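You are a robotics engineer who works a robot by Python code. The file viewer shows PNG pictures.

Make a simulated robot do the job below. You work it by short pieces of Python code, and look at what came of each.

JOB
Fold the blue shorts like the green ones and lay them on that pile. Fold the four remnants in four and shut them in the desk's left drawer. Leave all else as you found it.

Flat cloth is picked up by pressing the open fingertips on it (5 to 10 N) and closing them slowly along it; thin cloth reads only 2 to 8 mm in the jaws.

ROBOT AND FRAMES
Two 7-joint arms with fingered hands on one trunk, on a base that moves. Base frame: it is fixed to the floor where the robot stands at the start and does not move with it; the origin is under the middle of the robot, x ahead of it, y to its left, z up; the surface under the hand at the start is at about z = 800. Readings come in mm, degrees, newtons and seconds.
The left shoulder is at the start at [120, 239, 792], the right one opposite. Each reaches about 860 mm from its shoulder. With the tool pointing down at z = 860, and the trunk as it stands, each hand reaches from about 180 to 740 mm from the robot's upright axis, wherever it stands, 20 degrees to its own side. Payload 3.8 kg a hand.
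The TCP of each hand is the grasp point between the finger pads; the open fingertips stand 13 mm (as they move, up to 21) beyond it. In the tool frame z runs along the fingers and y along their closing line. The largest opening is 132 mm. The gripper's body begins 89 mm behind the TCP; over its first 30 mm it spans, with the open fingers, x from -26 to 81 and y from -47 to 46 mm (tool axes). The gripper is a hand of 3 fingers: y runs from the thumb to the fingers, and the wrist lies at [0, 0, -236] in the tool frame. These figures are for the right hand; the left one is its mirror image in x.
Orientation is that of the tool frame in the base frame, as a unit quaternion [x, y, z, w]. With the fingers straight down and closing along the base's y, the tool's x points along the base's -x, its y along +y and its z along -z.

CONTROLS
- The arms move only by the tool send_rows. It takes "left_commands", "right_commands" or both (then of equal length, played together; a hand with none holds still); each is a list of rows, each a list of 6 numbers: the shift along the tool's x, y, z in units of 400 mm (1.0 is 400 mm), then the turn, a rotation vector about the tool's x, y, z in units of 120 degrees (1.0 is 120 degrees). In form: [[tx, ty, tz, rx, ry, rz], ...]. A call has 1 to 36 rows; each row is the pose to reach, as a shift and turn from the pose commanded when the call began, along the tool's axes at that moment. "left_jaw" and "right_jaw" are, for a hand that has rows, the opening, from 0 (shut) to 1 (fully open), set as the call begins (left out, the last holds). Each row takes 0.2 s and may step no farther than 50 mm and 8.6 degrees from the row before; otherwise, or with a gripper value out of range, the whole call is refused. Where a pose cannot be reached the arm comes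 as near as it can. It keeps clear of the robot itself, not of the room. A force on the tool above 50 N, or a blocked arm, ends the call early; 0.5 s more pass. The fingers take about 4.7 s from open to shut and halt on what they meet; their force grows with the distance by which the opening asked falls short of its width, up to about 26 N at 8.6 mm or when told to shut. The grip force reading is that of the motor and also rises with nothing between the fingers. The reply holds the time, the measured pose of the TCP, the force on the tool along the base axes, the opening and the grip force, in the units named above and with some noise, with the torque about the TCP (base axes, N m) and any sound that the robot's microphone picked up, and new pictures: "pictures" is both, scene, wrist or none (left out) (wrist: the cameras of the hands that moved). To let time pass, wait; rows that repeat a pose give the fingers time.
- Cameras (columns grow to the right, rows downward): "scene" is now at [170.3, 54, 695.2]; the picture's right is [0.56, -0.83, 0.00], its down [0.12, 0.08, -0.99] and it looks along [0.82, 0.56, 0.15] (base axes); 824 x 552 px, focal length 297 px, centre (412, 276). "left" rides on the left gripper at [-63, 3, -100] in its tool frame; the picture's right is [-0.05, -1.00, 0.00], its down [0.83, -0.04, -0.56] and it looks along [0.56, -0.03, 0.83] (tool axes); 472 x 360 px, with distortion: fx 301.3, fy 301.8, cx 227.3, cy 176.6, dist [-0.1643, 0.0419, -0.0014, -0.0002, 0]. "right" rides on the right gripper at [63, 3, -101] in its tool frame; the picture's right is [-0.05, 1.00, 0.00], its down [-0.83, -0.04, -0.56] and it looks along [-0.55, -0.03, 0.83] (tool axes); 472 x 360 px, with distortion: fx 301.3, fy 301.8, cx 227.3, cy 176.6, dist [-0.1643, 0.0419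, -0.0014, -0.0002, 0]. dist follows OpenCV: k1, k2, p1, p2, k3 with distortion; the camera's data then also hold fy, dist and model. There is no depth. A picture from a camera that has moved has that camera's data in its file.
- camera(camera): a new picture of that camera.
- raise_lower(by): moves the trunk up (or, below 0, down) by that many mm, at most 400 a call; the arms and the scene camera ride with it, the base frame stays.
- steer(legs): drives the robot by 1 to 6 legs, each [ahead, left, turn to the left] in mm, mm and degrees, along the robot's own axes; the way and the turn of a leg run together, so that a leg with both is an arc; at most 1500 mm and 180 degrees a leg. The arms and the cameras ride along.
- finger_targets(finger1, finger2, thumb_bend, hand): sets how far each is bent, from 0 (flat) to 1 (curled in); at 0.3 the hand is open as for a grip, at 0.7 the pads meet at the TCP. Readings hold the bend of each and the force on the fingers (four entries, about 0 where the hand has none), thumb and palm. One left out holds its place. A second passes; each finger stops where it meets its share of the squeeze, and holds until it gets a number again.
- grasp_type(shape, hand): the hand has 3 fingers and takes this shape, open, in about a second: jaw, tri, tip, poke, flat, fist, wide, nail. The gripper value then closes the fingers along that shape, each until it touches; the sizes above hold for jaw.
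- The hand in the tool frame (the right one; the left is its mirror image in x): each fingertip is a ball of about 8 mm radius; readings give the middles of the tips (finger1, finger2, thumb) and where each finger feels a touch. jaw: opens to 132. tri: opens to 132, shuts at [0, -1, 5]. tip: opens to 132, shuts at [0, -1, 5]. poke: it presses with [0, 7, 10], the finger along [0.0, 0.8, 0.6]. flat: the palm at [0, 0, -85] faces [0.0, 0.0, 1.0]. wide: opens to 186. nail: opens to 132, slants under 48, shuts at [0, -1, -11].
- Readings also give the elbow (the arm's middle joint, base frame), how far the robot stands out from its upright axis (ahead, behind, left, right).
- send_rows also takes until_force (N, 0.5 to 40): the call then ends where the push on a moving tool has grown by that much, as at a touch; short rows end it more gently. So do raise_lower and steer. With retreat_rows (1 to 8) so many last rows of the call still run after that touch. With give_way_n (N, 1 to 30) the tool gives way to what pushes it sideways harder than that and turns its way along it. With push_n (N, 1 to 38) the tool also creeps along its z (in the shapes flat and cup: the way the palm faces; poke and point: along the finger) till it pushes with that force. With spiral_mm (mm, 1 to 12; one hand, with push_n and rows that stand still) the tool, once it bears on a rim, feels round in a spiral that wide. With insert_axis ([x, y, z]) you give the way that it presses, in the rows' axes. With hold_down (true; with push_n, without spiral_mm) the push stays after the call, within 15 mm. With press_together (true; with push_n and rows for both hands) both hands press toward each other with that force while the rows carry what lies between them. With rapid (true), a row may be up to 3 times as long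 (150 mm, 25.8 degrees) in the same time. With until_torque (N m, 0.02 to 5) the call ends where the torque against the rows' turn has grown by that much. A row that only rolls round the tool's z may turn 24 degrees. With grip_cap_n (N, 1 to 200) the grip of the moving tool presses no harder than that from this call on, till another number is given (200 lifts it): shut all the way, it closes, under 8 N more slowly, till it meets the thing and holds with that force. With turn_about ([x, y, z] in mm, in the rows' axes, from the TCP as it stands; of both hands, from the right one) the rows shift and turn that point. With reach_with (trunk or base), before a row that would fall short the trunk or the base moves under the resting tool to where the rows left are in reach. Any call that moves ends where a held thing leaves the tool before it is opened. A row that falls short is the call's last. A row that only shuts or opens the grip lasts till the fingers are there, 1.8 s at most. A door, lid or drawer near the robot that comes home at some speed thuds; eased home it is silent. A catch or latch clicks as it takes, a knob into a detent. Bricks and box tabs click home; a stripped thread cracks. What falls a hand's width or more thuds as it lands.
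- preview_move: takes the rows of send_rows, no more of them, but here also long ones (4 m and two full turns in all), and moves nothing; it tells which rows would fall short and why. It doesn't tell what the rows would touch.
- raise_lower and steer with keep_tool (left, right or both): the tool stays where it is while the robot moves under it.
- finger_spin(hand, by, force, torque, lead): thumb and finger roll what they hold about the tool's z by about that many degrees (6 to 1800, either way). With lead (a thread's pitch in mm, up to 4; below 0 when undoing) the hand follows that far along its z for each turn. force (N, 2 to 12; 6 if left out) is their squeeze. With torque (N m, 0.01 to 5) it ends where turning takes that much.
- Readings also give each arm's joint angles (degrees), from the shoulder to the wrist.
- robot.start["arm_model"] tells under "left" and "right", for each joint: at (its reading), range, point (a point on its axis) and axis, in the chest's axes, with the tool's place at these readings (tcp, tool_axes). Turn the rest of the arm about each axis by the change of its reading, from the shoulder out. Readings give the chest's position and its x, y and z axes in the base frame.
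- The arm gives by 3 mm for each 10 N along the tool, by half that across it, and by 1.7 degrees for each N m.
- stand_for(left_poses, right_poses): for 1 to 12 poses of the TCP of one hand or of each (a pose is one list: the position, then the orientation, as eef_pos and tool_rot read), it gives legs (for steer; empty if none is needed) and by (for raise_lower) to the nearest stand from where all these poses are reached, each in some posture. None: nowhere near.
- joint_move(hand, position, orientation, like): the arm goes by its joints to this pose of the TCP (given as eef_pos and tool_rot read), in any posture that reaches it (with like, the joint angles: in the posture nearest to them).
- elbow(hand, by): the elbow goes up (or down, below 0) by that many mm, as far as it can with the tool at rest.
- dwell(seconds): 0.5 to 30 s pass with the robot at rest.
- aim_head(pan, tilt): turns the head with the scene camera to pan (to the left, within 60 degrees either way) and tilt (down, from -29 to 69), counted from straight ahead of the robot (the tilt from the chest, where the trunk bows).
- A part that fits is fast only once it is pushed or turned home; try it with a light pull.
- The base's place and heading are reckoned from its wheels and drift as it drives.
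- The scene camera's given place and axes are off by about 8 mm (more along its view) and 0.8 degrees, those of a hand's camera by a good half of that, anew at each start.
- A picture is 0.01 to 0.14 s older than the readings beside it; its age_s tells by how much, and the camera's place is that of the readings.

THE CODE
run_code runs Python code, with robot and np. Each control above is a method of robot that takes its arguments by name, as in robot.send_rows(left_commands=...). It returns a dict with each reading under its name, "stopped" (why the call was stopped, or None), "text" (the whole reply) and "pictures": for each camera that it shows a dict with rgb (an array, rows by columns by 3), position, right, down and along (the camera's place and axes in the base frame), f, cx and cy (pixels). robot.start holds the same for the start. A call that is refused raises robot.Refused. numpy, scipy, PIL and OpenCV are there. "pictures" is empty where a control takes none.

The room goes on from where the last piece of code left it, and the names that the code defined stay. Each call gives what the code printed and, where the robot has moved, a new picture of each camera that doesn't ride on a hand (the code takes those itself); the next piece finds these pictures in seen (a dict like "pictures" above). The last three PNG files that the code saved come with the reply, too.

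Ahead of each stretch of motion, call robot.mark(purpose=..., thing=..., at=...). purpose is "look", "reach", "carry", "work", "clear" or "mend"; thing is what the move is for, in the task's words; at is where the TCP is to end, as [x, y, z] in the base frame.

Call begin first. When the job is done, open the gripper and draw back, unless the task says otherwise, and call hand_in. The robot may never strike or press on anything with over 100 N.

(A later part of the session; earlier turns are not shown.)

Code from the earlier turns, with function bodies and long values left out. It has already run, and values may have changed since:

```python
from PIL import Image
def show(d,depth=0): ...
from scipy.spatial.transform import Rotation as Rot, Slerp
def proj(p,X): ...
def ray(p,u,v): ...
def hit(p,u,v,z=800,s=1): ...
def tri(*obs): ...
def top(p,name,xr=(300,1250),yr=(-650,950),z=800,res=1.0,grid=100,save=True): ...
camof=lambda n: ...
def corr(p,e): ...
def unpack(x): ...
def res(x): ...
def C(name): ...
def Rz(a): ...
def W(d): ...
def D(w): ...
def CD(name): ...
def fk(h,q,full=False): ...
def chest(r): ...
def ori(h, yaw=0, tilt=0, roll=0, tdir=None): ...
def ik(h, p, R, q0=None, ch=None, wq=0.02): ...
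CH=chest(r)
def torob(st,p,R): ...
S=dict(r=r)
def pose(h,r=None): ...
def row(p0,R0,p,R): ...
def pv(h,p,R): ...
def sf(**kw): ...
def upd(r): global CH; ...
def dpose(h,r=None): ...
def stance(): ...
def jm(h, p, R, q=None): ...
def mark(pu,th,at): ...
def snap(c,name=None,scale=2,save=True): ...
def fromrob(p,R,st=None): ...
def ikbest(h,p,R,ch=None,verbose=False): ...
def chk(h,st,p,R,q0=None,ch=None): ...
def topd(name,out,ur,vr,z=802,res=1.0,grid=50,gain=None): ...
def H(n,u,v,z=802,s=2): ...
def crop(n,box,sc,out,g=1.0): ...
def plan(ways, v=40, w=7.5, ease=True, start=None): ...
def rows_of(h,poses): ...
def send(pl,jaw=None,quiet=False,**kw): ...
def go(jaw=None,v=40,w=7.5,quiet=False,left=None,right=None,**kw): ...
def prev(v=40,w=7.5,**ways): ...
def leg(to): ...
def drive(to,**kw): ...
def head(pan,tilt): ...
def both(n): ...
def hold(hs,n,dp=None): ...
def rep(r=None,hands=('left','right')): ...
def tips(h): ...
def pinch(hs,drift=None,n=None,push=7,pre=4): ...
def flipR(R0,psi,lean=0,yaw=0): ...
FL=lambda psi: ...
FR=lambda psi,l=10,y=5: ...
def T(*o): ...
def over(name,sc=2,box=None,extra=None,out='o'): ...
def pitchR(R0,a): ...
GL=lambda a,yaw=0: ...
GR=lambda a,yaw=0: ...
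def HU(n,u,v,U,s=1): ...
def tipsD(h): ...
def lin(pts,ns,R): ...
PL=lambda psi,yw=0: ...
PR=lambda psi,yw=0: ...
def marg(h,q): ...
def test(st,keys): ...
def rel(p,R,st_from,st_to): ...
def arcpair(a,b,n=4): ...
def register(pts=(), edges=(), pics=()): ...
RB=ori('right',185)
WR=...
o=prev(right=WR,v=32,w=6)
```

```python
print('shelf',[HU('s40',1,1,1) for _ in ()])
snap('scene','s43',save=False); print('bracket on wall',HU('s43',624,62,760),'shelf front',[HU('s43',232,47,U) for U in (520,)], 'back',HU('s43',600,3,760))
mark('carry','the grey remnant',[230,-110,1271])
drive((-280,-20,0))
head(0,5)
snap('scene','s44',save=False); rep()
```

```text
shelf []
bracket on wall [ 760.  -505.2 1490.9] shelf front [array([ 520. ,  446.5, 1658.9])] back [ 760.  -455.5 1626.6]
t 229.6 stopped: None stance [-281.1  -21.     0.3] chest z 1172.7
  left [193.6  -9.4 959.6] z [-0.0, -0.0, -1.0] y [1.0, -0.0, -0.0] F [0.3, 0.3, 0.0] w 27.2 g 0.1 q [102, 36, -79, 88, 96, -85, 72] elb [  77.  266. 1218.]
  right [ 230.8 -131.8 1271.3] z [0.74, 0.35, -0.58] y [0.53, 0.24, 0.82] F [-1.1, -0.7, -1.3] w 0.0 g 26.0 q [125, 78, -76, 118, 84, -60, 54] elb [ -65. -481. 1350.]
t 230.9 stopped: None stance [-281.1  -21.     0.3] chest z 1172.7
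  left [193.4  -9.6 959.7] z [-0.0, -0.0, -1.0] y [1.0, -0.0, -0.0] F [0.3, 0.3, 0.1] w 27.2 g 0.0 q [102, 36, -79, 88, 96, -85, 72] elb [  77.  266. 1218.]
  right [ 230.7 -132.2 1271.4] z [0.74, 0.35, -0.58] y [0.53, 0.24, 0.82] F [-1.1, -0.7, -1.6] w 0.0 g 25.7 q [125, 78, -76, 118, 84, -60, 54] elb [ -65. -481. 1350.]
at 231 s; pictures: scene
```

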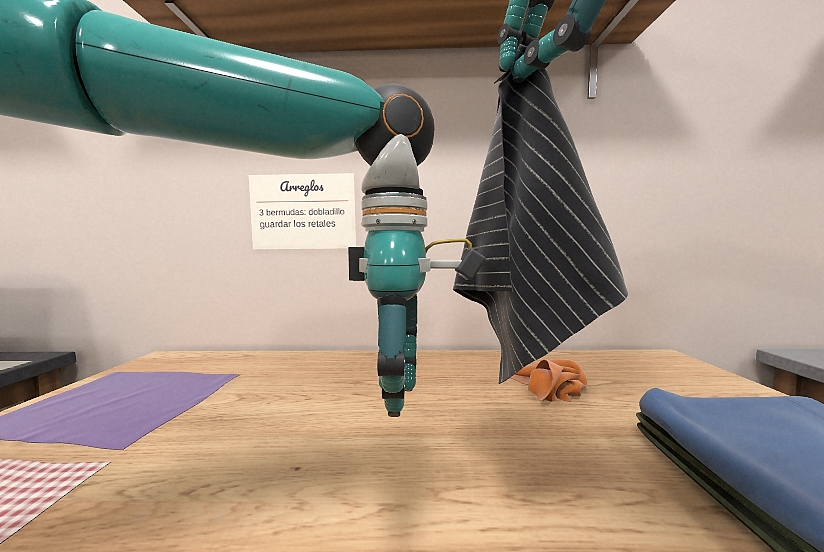

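```python
print([HU('s44',455,289,U) for U in(200,250,300)])
RA=ori('left',-60,72)
chk('left',stance(),[190,70,1030],RA,S['r']['left_joint angles'])
mark('reach','the grey remnant',[190,70,1030])
WL=[([185,60,985],ori('left',-75,30)),([190,75,1040],RA)]
o=prev(left=WL,v=25,w=7)
if 'every row' in o['text']:
    go(left=WL,v=25,w=7,jaw=dict(left=60)); snap('left','l45',scale=2); snap('scene','s45',save=False); crop('s45',(400,50,660,400),2.5,'c',1.5)
```

```text
[array([ 200. ,  -61.5, 1053.4]), array([ 250. ,  -68. , 1046.5]), array([ 300. ,  -74.5, 1039.7])]
left rob [ 471.6   88.6 1030. ] err 0.1 [ 39.  69. -31. 125.  84. -26.  80.] elbow [ 171.  513. 1074.] wrist [ 360.  284. 1103.]
13 rows: ['every row is in reach']
t 234.5 stopped: None stance [-281.1  -21.     0.3] chest z 1172.5
  left [ 189.7   75.5 1039.9] z [0.48, -0.82, -0.31] y [0.87, 0.5, 0.0] F [0.1, -0.2, 0.3] w 59.2 g 0.0 q [59, 82, -58, 126, 91, -8, 81] elb [-101.  505. 1167.]
at 235 s; pictures: scene, l45.png, c.png
```

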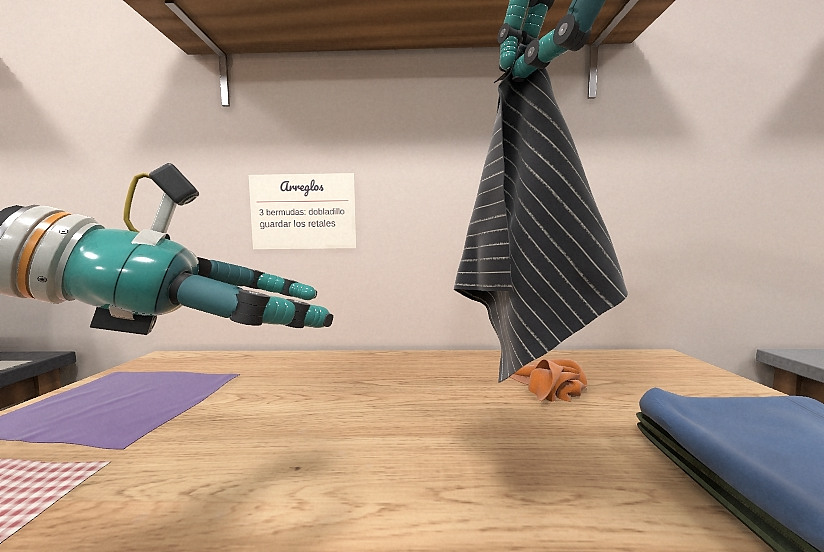

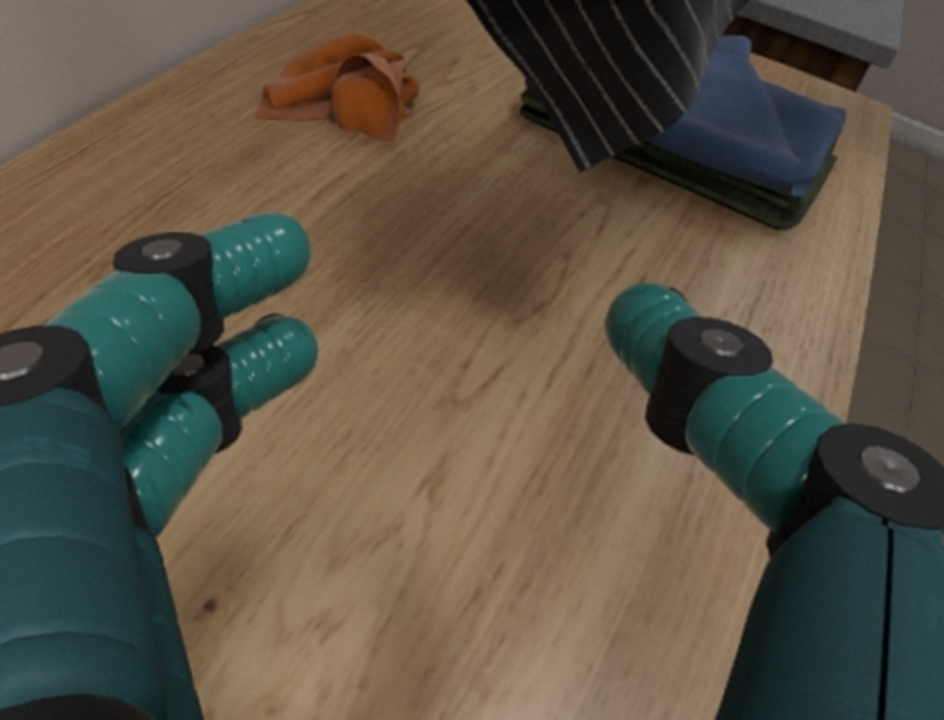

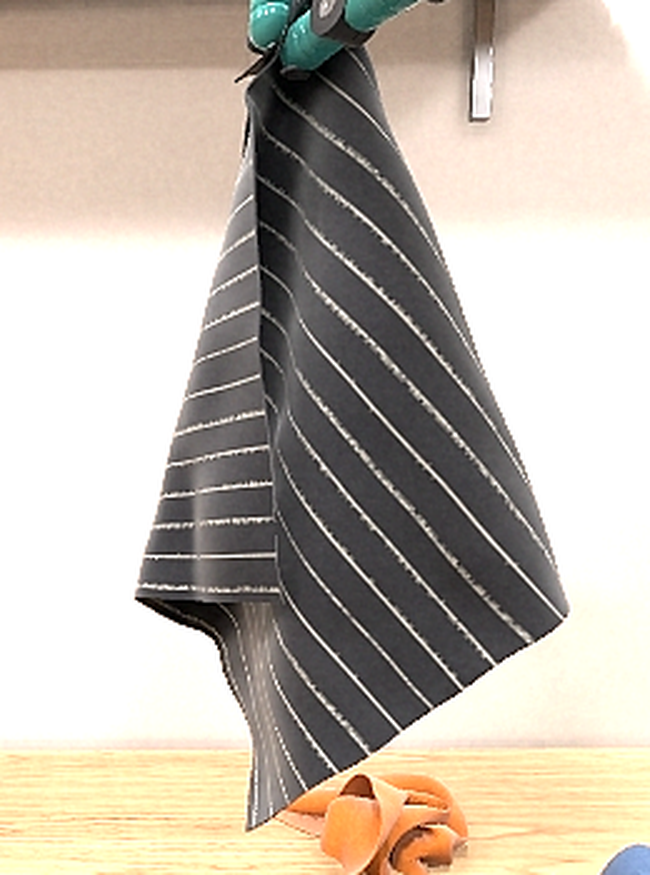

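```python
print('bottom',T(('s45',500,382,1),('l45',582,170,2)))
WR=[([265,-120,1200],Rz(-52)*GR(35))]; WL=[([130,60,1005],ori('left',-48,88))]
o=prev(left=WL,right=WR,v=20,w=6)
if 'every row' in o['text']:
    mark('work','the grey remnant',[265,-120,1200])
    go(left=WL,right=WR,v=20,w=6,jaw=dict(left=70)); snap('left','l46',scale=2); snap('scene','s46',save=False); crop('s46',(380,90,660,440),2.5,'c',1.5)
```

```text
bottom (array([ 224.4, -113.7,  950.5]), array([1.8, 1.8]))
15 rows: ['every row is in reach']
t 238.1 stopped: None stance [-281.1  -21.     0.3] chest z 1172.3
  left [ 130.1   59.5 1005.3] z [0.67, -0.74, -0.04] y [0.74, 0.67, -0.0] F [-0.1, -0.3, 0.5] w 69.0 g 0.2 q [12, 52, -24, 138, 28, -18, 110] elb [-217.  460.  957.]
  right [ 264.4 -120.  1200.2] z [0.36, -0.45, -0.82] y [0.5, -0.65, 0.57] F [-0.7, -0.5, -0.5] w 0.0 g 26.2 q [134, 36, -94, 75, 95, -103, 111] elb [  24. -268. 1380.]
at 239 s; pictures: scene, l46.png, c.png
```

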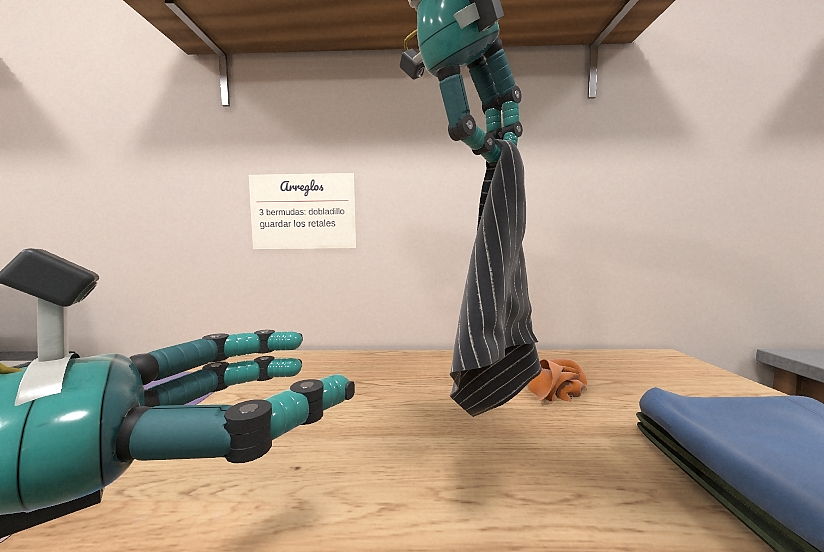

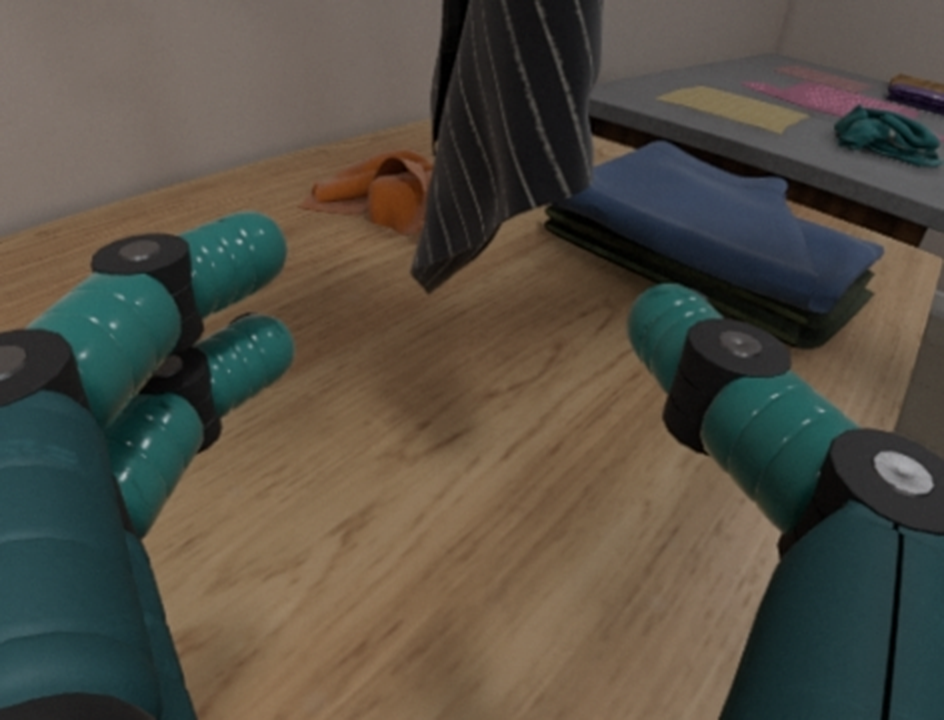

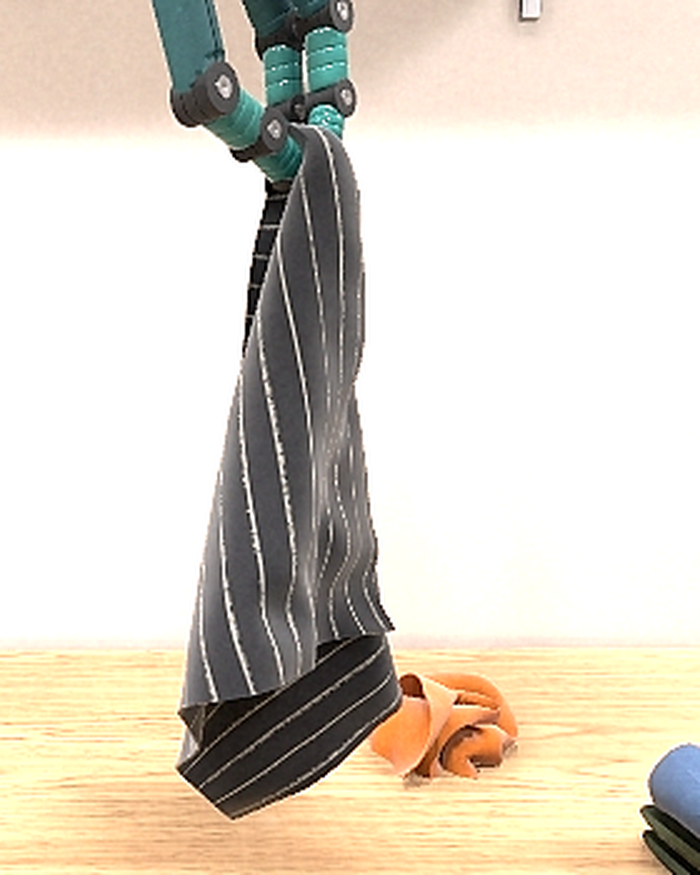

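```python
print('c4',T(('s46',537.5,342,1),('l46',592,183,2)))
print('c3',T(('s46',473,417,1),('l46',428,293,2)))
print('fl',T(('s46',451,398,1),('l46',412,274,2)))
print('mid',T(('s46',506,351,1),('l46',502,222,2)))
crop('l46',(170,0,330,170),5,'c',2.2); snap('right','r46',scale=2);
```

```text
c4 (array([ 213.9, -144.1,  978.1]), array([17.4, 17.4]))
c3 (array([284. , -96.4, 876.8]), array([2.6, 2.6]))
fl (array([267.7, -65.9, 909.6]), array([1.3, 1.3]))
mid (array([ 252.4, -121.8,  952.3]), array([20.5, 20.5]))
at 240 s; pictures: c.png, r46.png
```

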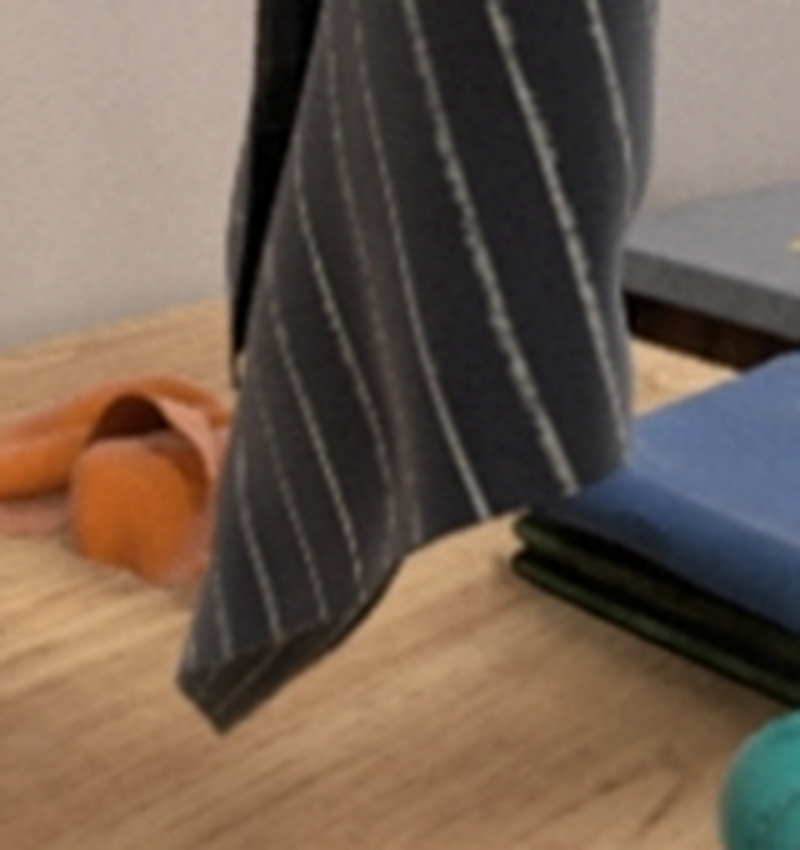

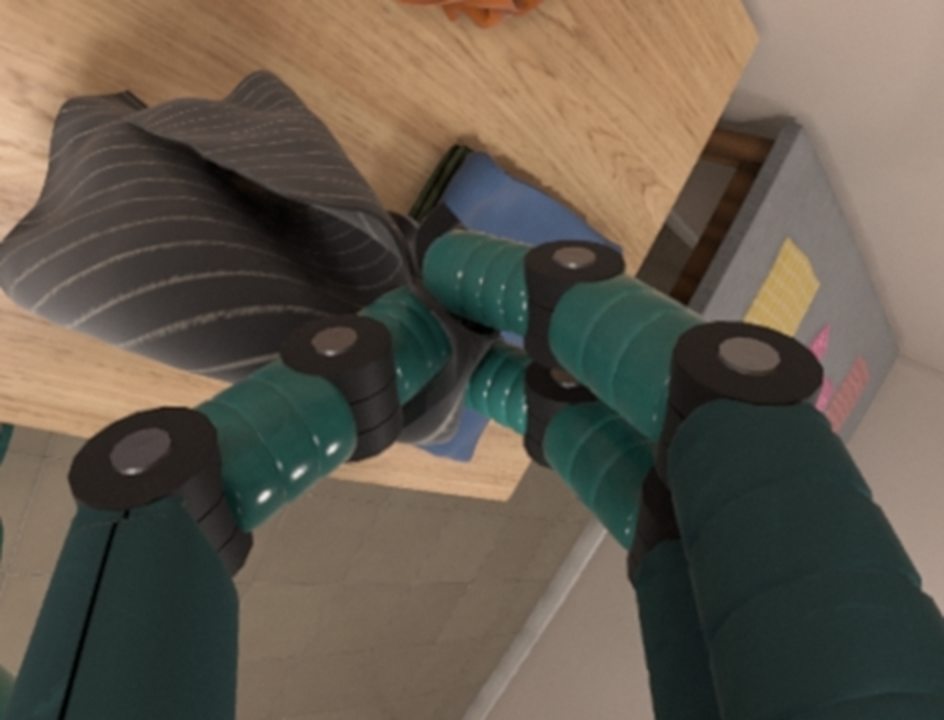

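```python
c2,e=T(('l46',217.4,77,1),('r46',128,122,2)); print('c2',c2,e)
print('c3',T(('s46',473,417,1),('l46',428,293,2),('r46',128,92,2)))
print('fl',T(('s46',451,398,1),('l46',412,274,2),('r46',68,98,2)))
z=c2[2]
print('panel',[H('r46',u,v,z,2) for u,v in[(128,122),(175,100),(225,97),(262,71)]])
print('near flute',H('r46',0,265,970,2),T(('l46',592,183,2),('r46',0,262,2)))
print('c4 ray',[HU('s46',537.5,342,U) for U in(180,220,260)])
```

```text
c2 [269.4 -88.8 971.8] [4.5 4.5]
c3 (array([280.2, -97.2, 878.8]), array([3.2, 4. , 4.6]))
fl (array([264. , -66.5, 911.4]), array([1.8, 3.3, 4. ]))
panel [array([266.4, -92.1, 971.8]), array([ 284.9, -107.3,  971.8]), array([ 297. , -128.1,  971.8]), array([ 316.9, -139. ,  971.8])]
near flute [182.5 -63.  970. ] (array([181.3, -66.2, 986.2]), array([8.6, 8.6]))
c4 ray [array([ 180. , -133.4, 1006.5]), array([ 220. , -149.9,  993.6]), array([ 260. , -166.4,  980.6])]
at 240 s; pictures: none, as the robot has not moved
```

```python
RA=ori('left',-80,88)
mark('reach','the grey remnant',[300,-102,992])
go(left=[([215,30,998],ori('left',-68,88)),([272,-52,992],RA)],v=20,w=6,jaw=dict(left=50))
both(47); snap('scene','s47',save=False); print(tipsD('left'))
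```

```text
t 242.5 stopped: None stance [-281.1  -21.     0.3] chest z 1172.3
  left [271.9 -51.5 993.1] z [0.17, -0.98, -0.03] y [0.98, 0.17, 0.0] F [-0.2, 0.1, 0.5] w 50.3 g 0.1 q [80, 50, -87, 82, 28, 36, 140] elb [  36.  371. 1124.]
[[ 305.   -51.  1005. ]
 [ 305.4  -49.2  981.1]
 [ 238.6  -61.1  993.1]]
at 242 s; pictures: scene, both.png
```

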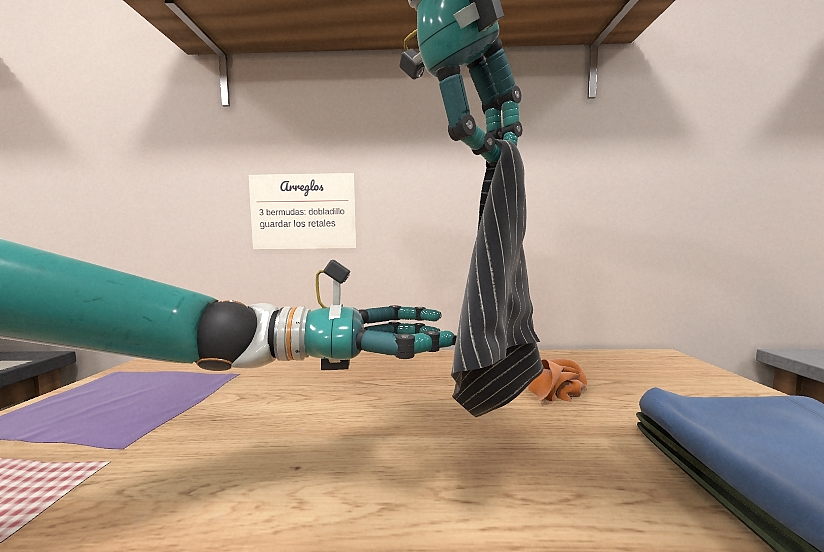

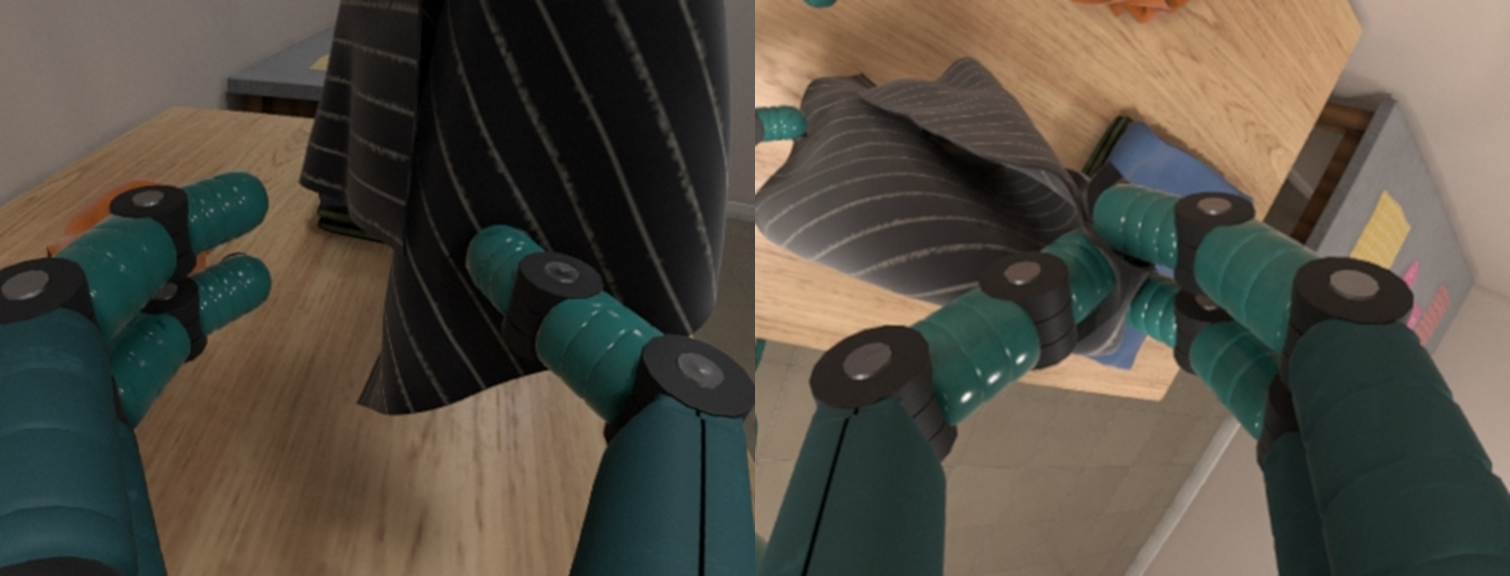

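```python
print('c2',T(('l47',402,246,1.6),('r47',860-755,98,1.6),('l46',217.4,77,1)), T(('l47',402,246,1.6),('r47',860-755,98,1.6)))
print('flute',T(('l47',300,183,1.6),('r47',965-755,57,1.6)))
print('thumb check',T(('l47',497,255,1.6),('r47',795-755,122,1.6)), proj(CD('r47'),tipsD('left')[2])*1.6+[755,0])
a=crop('l47',(170,0,400,230),3.3,None,3.0); b=crop('r47',(0,20,230,250),3.3,None,1.8)
Image.fromarray(np.hstack([np.array(a),np.array(b)])).save('c.png')
```

```text
c2 (array([268.4, -89.5, 972.8]), array([2.4, 4. , 5.9])) (array([266.5, -93.5, 971.5]), array([0.2, 0.2]))
flute (array([ 316.9, -140.7,  967.8]), array([0.5, 0.5]))
thumb check (array([240.8, -64.6, 990.2]), array([1.4, 1.4])) [785.3 126.2]
at 242 s; pictures: c.png
```

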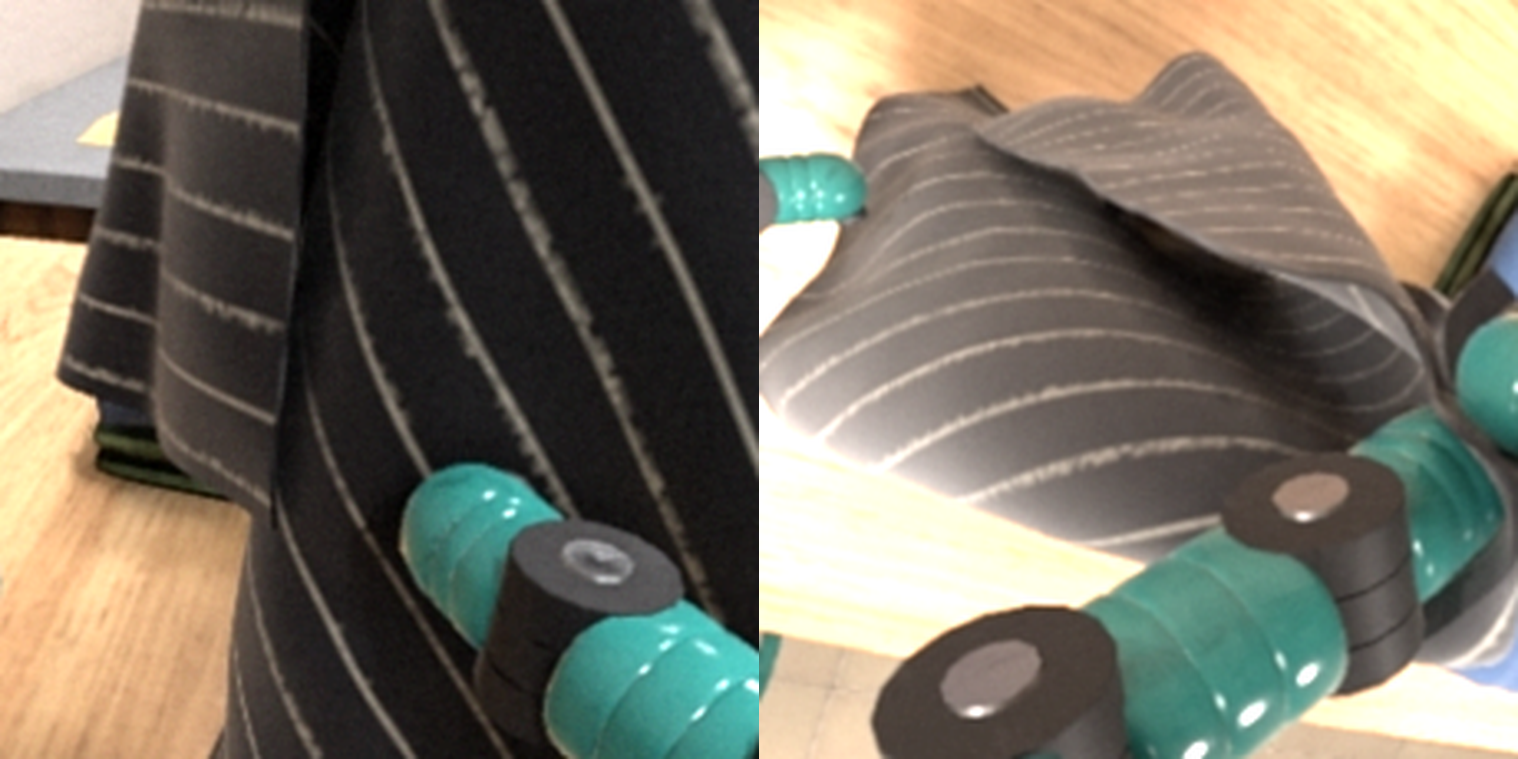

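```python
go(left=[([278,-80,1020],RA),([286,-100,1020],RA),([302,-110,1014],RA),([305,-110,995],RA)],v=10)
both(48); print(tipsD('left'))
```

```text
t 246.0 stopped: None stance [-281.1  -21.     0.3] chest z 1172.3
  left [ 305.9 -110.3  994.3] z [0.17, -0.98, -0.04] y [0.99, 0.17, -0.0] F [-0.2, 0.0, 0.3] w 50.3 g 0.0 q [84, 39, -88, 69, 28, 37, 144] elb [  62.  309. 1119.]
[[ 339.  -109.9 1005.9]
 [ 339.3 -108.   982. ]
 [ 272.6 -119.9  994.5]]
at 246 s; pictures: scene, both.png
```

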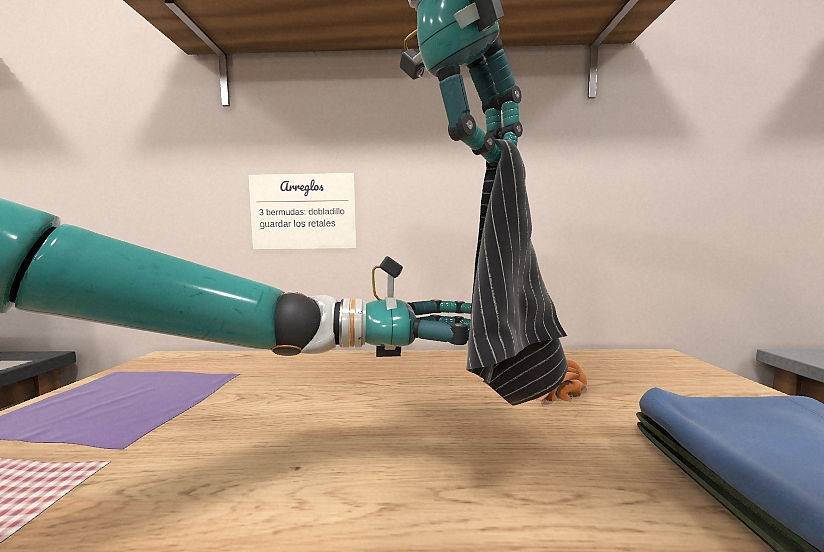

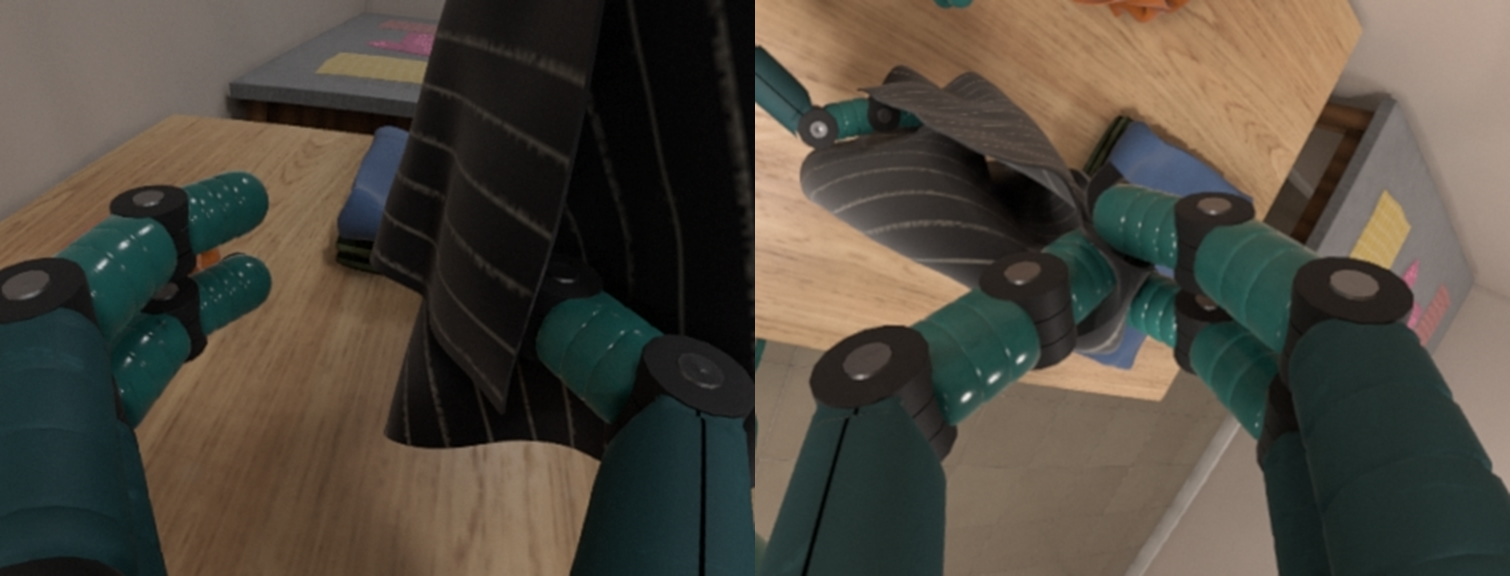

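```python
r=send(hold(['left'],12,dict(left=[-14,3,-2])),jaw=dict(left=0)); print(tips('left')); both(49)
```

```text
t 249.7 stopped: None stance [-281.1  -21.     0.3] chest z 1172.3
  left [ 291.7 -106.7  992.1] z [0.18, -0.98, -0.04] y [0.98, 0.18, -0.0] F [-0.2, 0.0, 0.3] w 0.0 g 25.7 q [82, 41, -87, 74, 28, 34, 142] elb [  56.  322. 1116.]
('gap 8.8', [0.71, 0.71, 0.7])
at 250 s; pictures: scene, both.png
```

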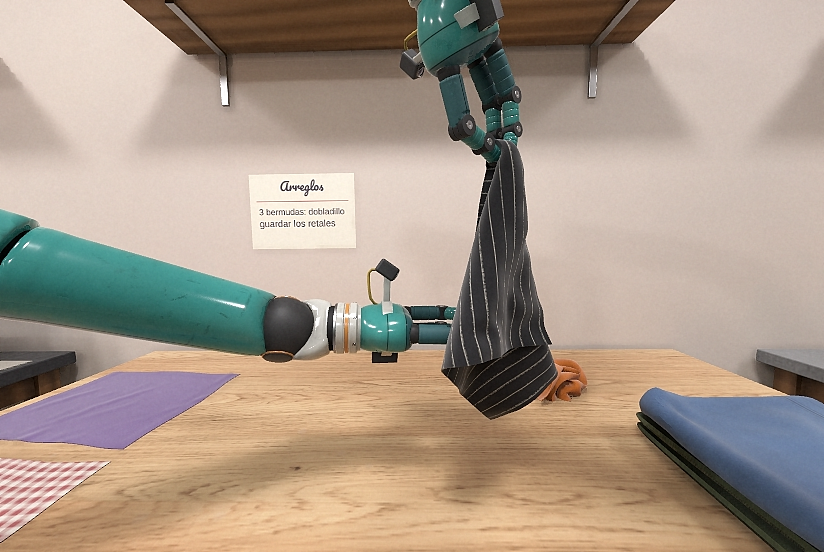

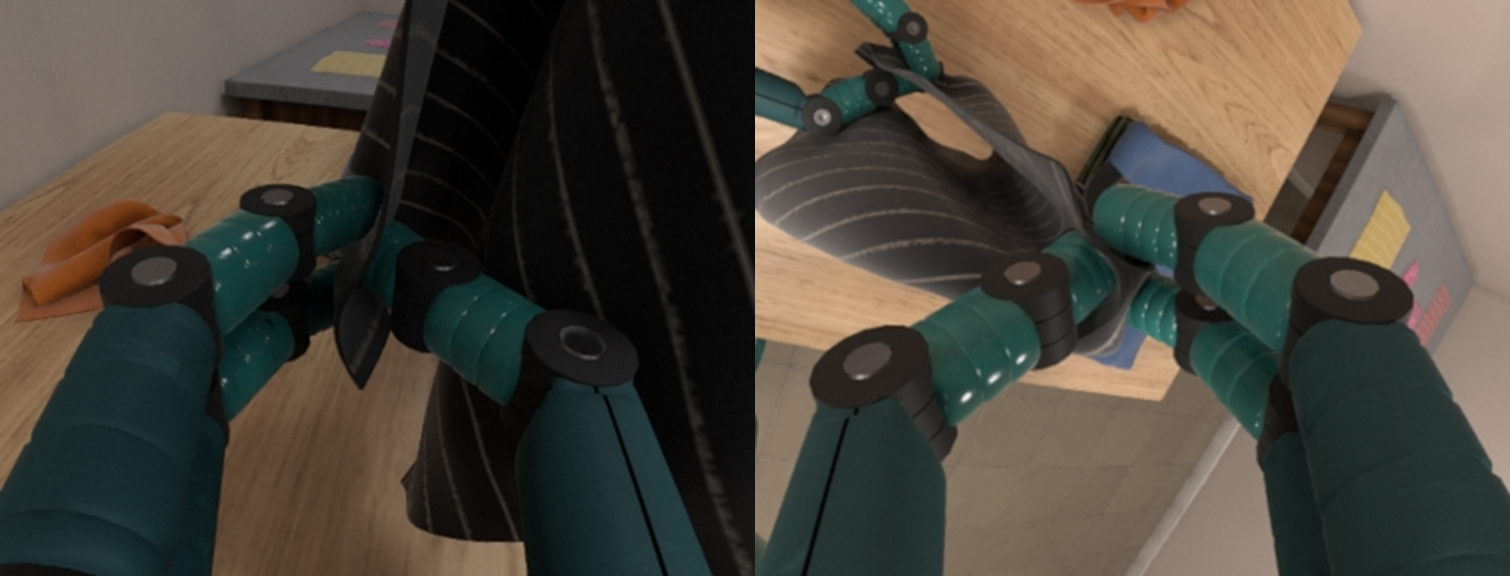

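```python
def orbit(mover,endL,endR,dist,n=5):
    # both hands to end poses with the line between them swinging at a set length
    (pl0,Rl0),(pr0,Rr0)=dpose('left'),dpose('right'); d0=pl0-pr0; d1=np.array(endL[0],float)-np.array(endR[0],float)
    rot=Rot.align_vectors([d1],[d0])[0].as_rotvec(); L=[];R=[]
    for i in range(1,n+1):
        t=i/n; m=(1-t)*np.linalg.norm(d0)+t*np.linalg.norm(d1)-dist*np.sin(np.pi*t)
        d=Rot.from_rotvec(rot*t).apply(d0/np.linalg.norm(d0))*m; pr=pr0+(np.array(endR[0],float)-pr0)*t
        L.append((pr+d,Slerp([0,1],Rot.concatenate([Rl0,endL[1]]))(t))); R.append((pr,Slerp([0,1],Rot.concatenate([Rr0,endR[1]]))(t)))
    return L,R
WL,WR=orbit('left',([200,80,1150],GL(25)),([200,-122,1150],ori('right',0,60)),10)
o=prev(left=WL,right=WR,v=22,w=6)
if 'every row' in o['text']:
    mark('work','the grey remnant',[200,80,1150]); go(left=WL,right=WR,v=22,w=6); print(tips('left'),tips('right'))
```

```text
16 rows: ['left hand would fall short: row 10, 11, 12, 13, 14, 15, 16 (row 10: joint 3, 7 at its end (1 is at the shoulder); short by 9.0 mm and 3.0 degrees; another posture of the arm reaches the last pose; with reach_with the robot looks for a place from which the rows are in reach)']
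at 251 s; pictures: scene
```

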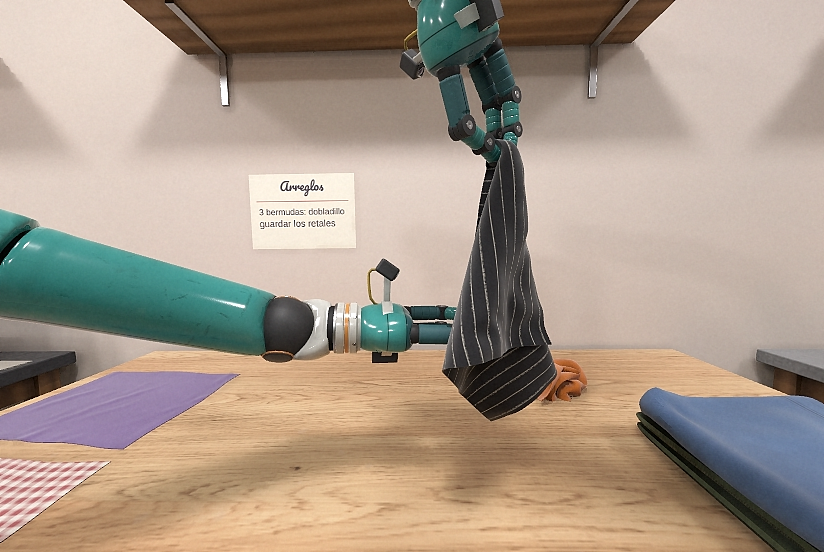

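```python
def fkD(h,q):
    p,R=fk(h,q); c,Rc=CH; return fromrob(Rc@p+c,Rot.from_matrix(Rc@R))
def jpath(h,p,R,n=5,q1=None):
    q0=np.array(S['r'][h+'_joint angles']); q1=chk(h,stance(),p,R) if q1 is None else q1
    out=[fkD(h,q0+(q1-q0)*i/n) for i in range(1,n+1)]; out[-1]=(np.array(p,float),R); return out
WL,WR=orbit('left',([200,80,1150],GL(25)),([200,-122,1150],ori('right',0,60)),10,8)
J=jpath('left',*WL[-1],8); WL=[(a[0],b[1]) for a,b in zip(WL,J)]
print([b[1].apply([0,0,1]).round(2).tolist() for b in J])
o=prev(left=WL,right=WR,v=22,w=6)
if 'every row' in o['text']:
    mark('work','the grey remnant',[200,80,1150]); go(left=WL,right=WR,v=22,w=6); print(tips('left'),tips('right'))
```

```text
left rob [ 481.6   98.6 1150. ] err 0.0 [ 105.   56.  -56.  110.   86. -101.   77.] elbow [ 319.  377. 1274.] wrist [ 382.   99. 1364.]
[[0.38, -0.92, -0.09], [0.53, -0.83, -0.19], [0.62, -0.72, -0.31], [0.66, -0.6, -0.45], [0.64, -0.48, -0.6], [0.58, -0.35, -0.74], [0.5, -0.19, -0.84], [0.42, -0.0, -0.91]]
19 rows: ['every row is in reach']
t 255.0 stopped: None stance [-281.1  -21.     0.3] chest z 1173.1
  left [ 200.4   79.8 1150.4] z [0.42, -0.0, -0.91] y [0.91, -0.0, 0.42] F [0.1, -1.2, 0.2] w 0.0 g 26.1 q [116, 60, -72, 110, 92, -90, 76] elb [  13.  363. 1322.]
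  right [ 200.5 -122.2 1150.1] z [0.87, -0.01, -0.5] y [-0.01, -1.0, 0.0] F [-1.2, 0.9, -1.3] w 0.0 g 26.1 q [86, 48, -47, 136, 39, -114, 173] elb [  52. -399. 1174.]
('gap 4.8', [0.72, 0.72, 0.7]) ('gap 10.6', [0.72, 0.71, 0.7])
at 255 s; pictures: scene
```

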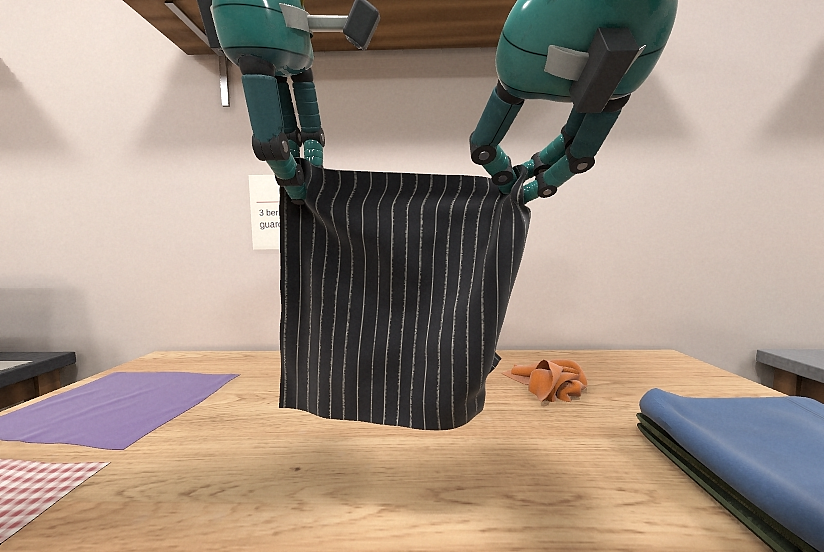

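```python
snap('scene','s50',save=False); both(50)
for nm,uv in dict(BL=(280,408),Bm=(450,430),c4=(501,360)).items(): print(nm,[HU('s50',*uv,U) for U in(200,230,260,290)])
```

```text
BL [array([200. , 113.9, 935.1]), array([230. , 128.6, 918.4]), array([260. , 143.2, 901.7]), array([290. , 157.9, 885. ])]
Bm [array([200. , -56.7, 911.3]), array([230. , -60.1, 892.1]), array([260. , -63.5, 872.8]), array([290. , -66.9, 853.6])]
c4 [array([ 200. , -106.5,  983.5]), array([ 230. , -115.2,  971.9]), array([ 260. , -123.9,  960.3]), array([ 290. , -132.6,  948.7])]
at 256 s; pictures: both.png
```

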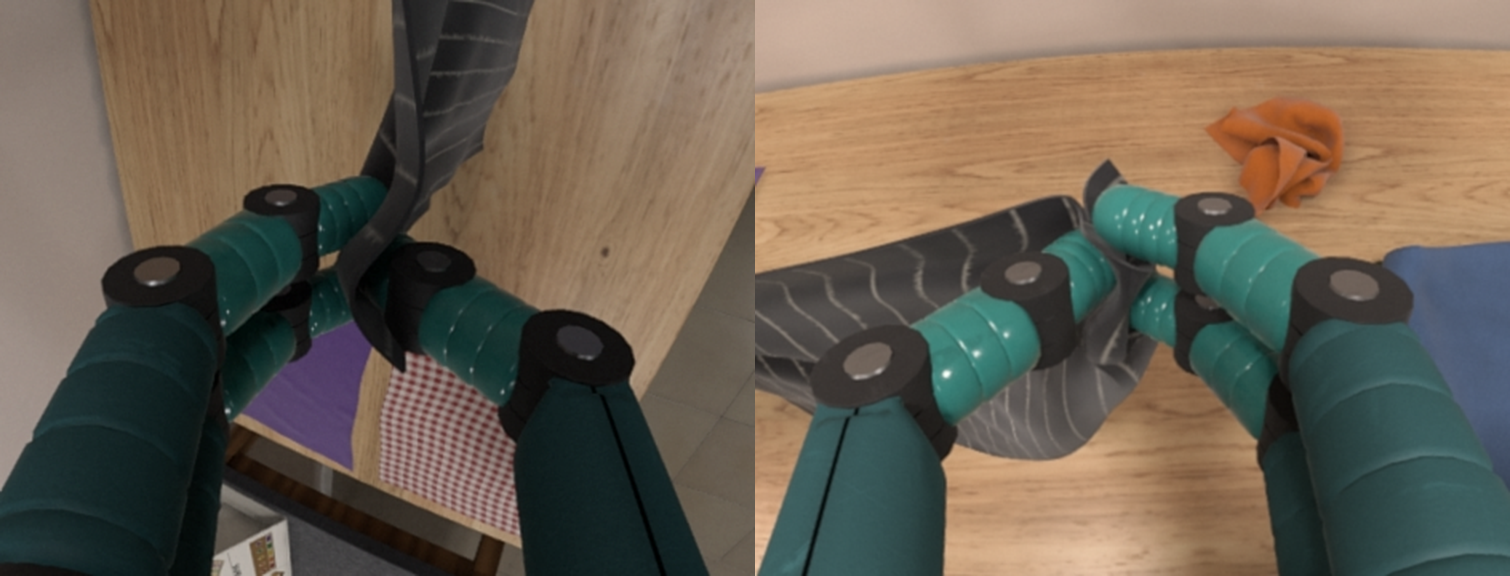

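```python
mark('carry','the grey remnant',[85,315,826])
drive((-330,215,0))
dv=dpose('left')[0][1]; print(dv)
vl=318; vr=vl-203
path=[(285,1075,22,52),(290,1030,22,50),(235,972,26,50),(150,890,32,52),(88,828,38,54)]
WL=[([u,vl,z],GL(a)) for u,z,a,b in path]; WR=[([u,vr,z],ori('right',0,b)) for u,z,a,b in path]
o=prev(left=WL,right=WR,v=18,w=6)
if 'every row' in o['text']:
    go(left=WL,right=WR,v=18,w=6); head(0,35)
```

```text
t 258.9 stopped: None stance [-322.4  213.8   -0.6] chest z 1172.8
  left [ 154.2  314.1 1150.6] z [0.42, -0.01, -0.91] y [0.91, -0.01, 0.42] F [0.0, -1.4, 0.0] w 0.0 g 26.2 q [116, 60, -72, 110, 92, -90, 77] elb [ -30.  600. 1323.]
  right [ 152.9  112.8 1150. ] z [0.86, -0.02, -0.5] y [-0.02, -1.0, 0.0] F [-1.0, 0.5, -1.1] w 0.0 g 25.8 q [87, 47, -47, 136, 39, -114, 173] elb [   1. -161. 1174.]
314.138380640532
29 rows: ['every row is in reach']
t 265.4 stopped: None stance [-322.4  214.2   -0.6] chest z 1172.8
  left [ 87.9 318.  828.2] z [0.62, -0.01, -0.79] y [0.79, 0.01, 0.62] F [0.1, -2.0, 0.6] w 0.0 g 26.0 q [81, 47, -97, 131, 25, -86, 114] elb [  -2.  594. 1119.]
  right [ 87.4 116.4 828.3] z [0.81, 0.0, -0.59] y [0.0, -1.0, -0.0] F [-1.0, 1.5, -1.0] w 0.0 g 26.4 q [22, 26, -50, 129, -22, -87, 149] elb [-224. -142.  878.]
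at 267 s; pictures: scene
```

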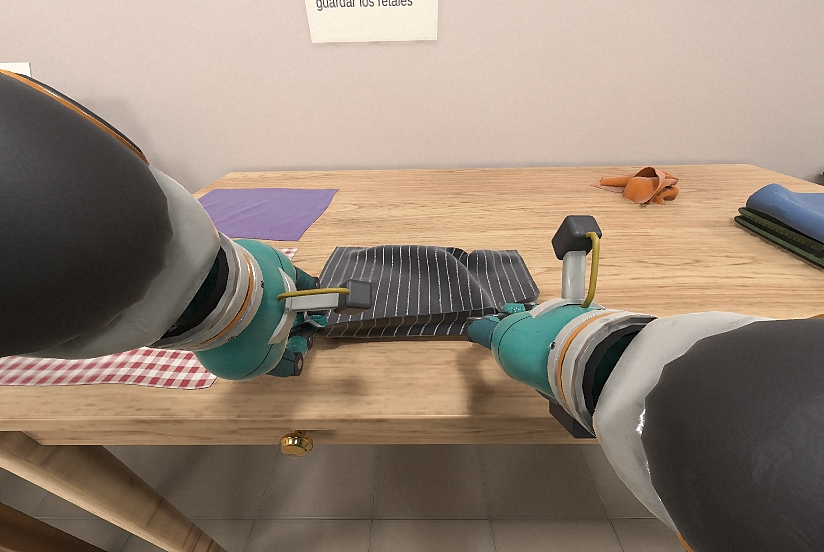

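```python
mark('clear','the grey remnant',[60,330,920])
send(hold(['left','right'],5,dict(left=[-4,0,10],right=[-4,-5,4])),jaw=dict(left=30,right=34),quiet=True)
go(left=[([48,322,846],GL(30)),([40,345,900],GL(12)),([110,380,930],GL(0))],right=[([50,100,845],ori('right',0,45)),([45,70,900],ori('right',25,25)),([120,30,930],ori('right',70,0))],v=20,w=7,jaw=dict(left=45,right=45))
snap('scene','s51',save=False); topd('s51','t',(-20,380),(-20,460),z=803,res=.6); both(51)
```

```text
t 271.6 stopped: None stance [-322.5  214.2   -0.6] chest z 1173.0
  left [109.1 378.9 930.8] z [0.01, 0.01, -1.0] y [1.0, -0.0, 0.01] F [0.5, 0.4, 0.5] w 44.9 g 0.1 q [93, 62, -81, 111, 93, -80, 69] elb [ -25.  641. 1218.]
  right [120.3  30.3 930.4] z [-0.0, -0.0, -1.0] y [0.94, -0.34, 0.0] F [-0.8, 0.3, -0.7] w 45.6 g 0.1 q [71, 54, -50, 107, 81, -101, 82] elb [ -40. -216. 1116.]
at 272 s; pictures: scene, t.png, both.png
```

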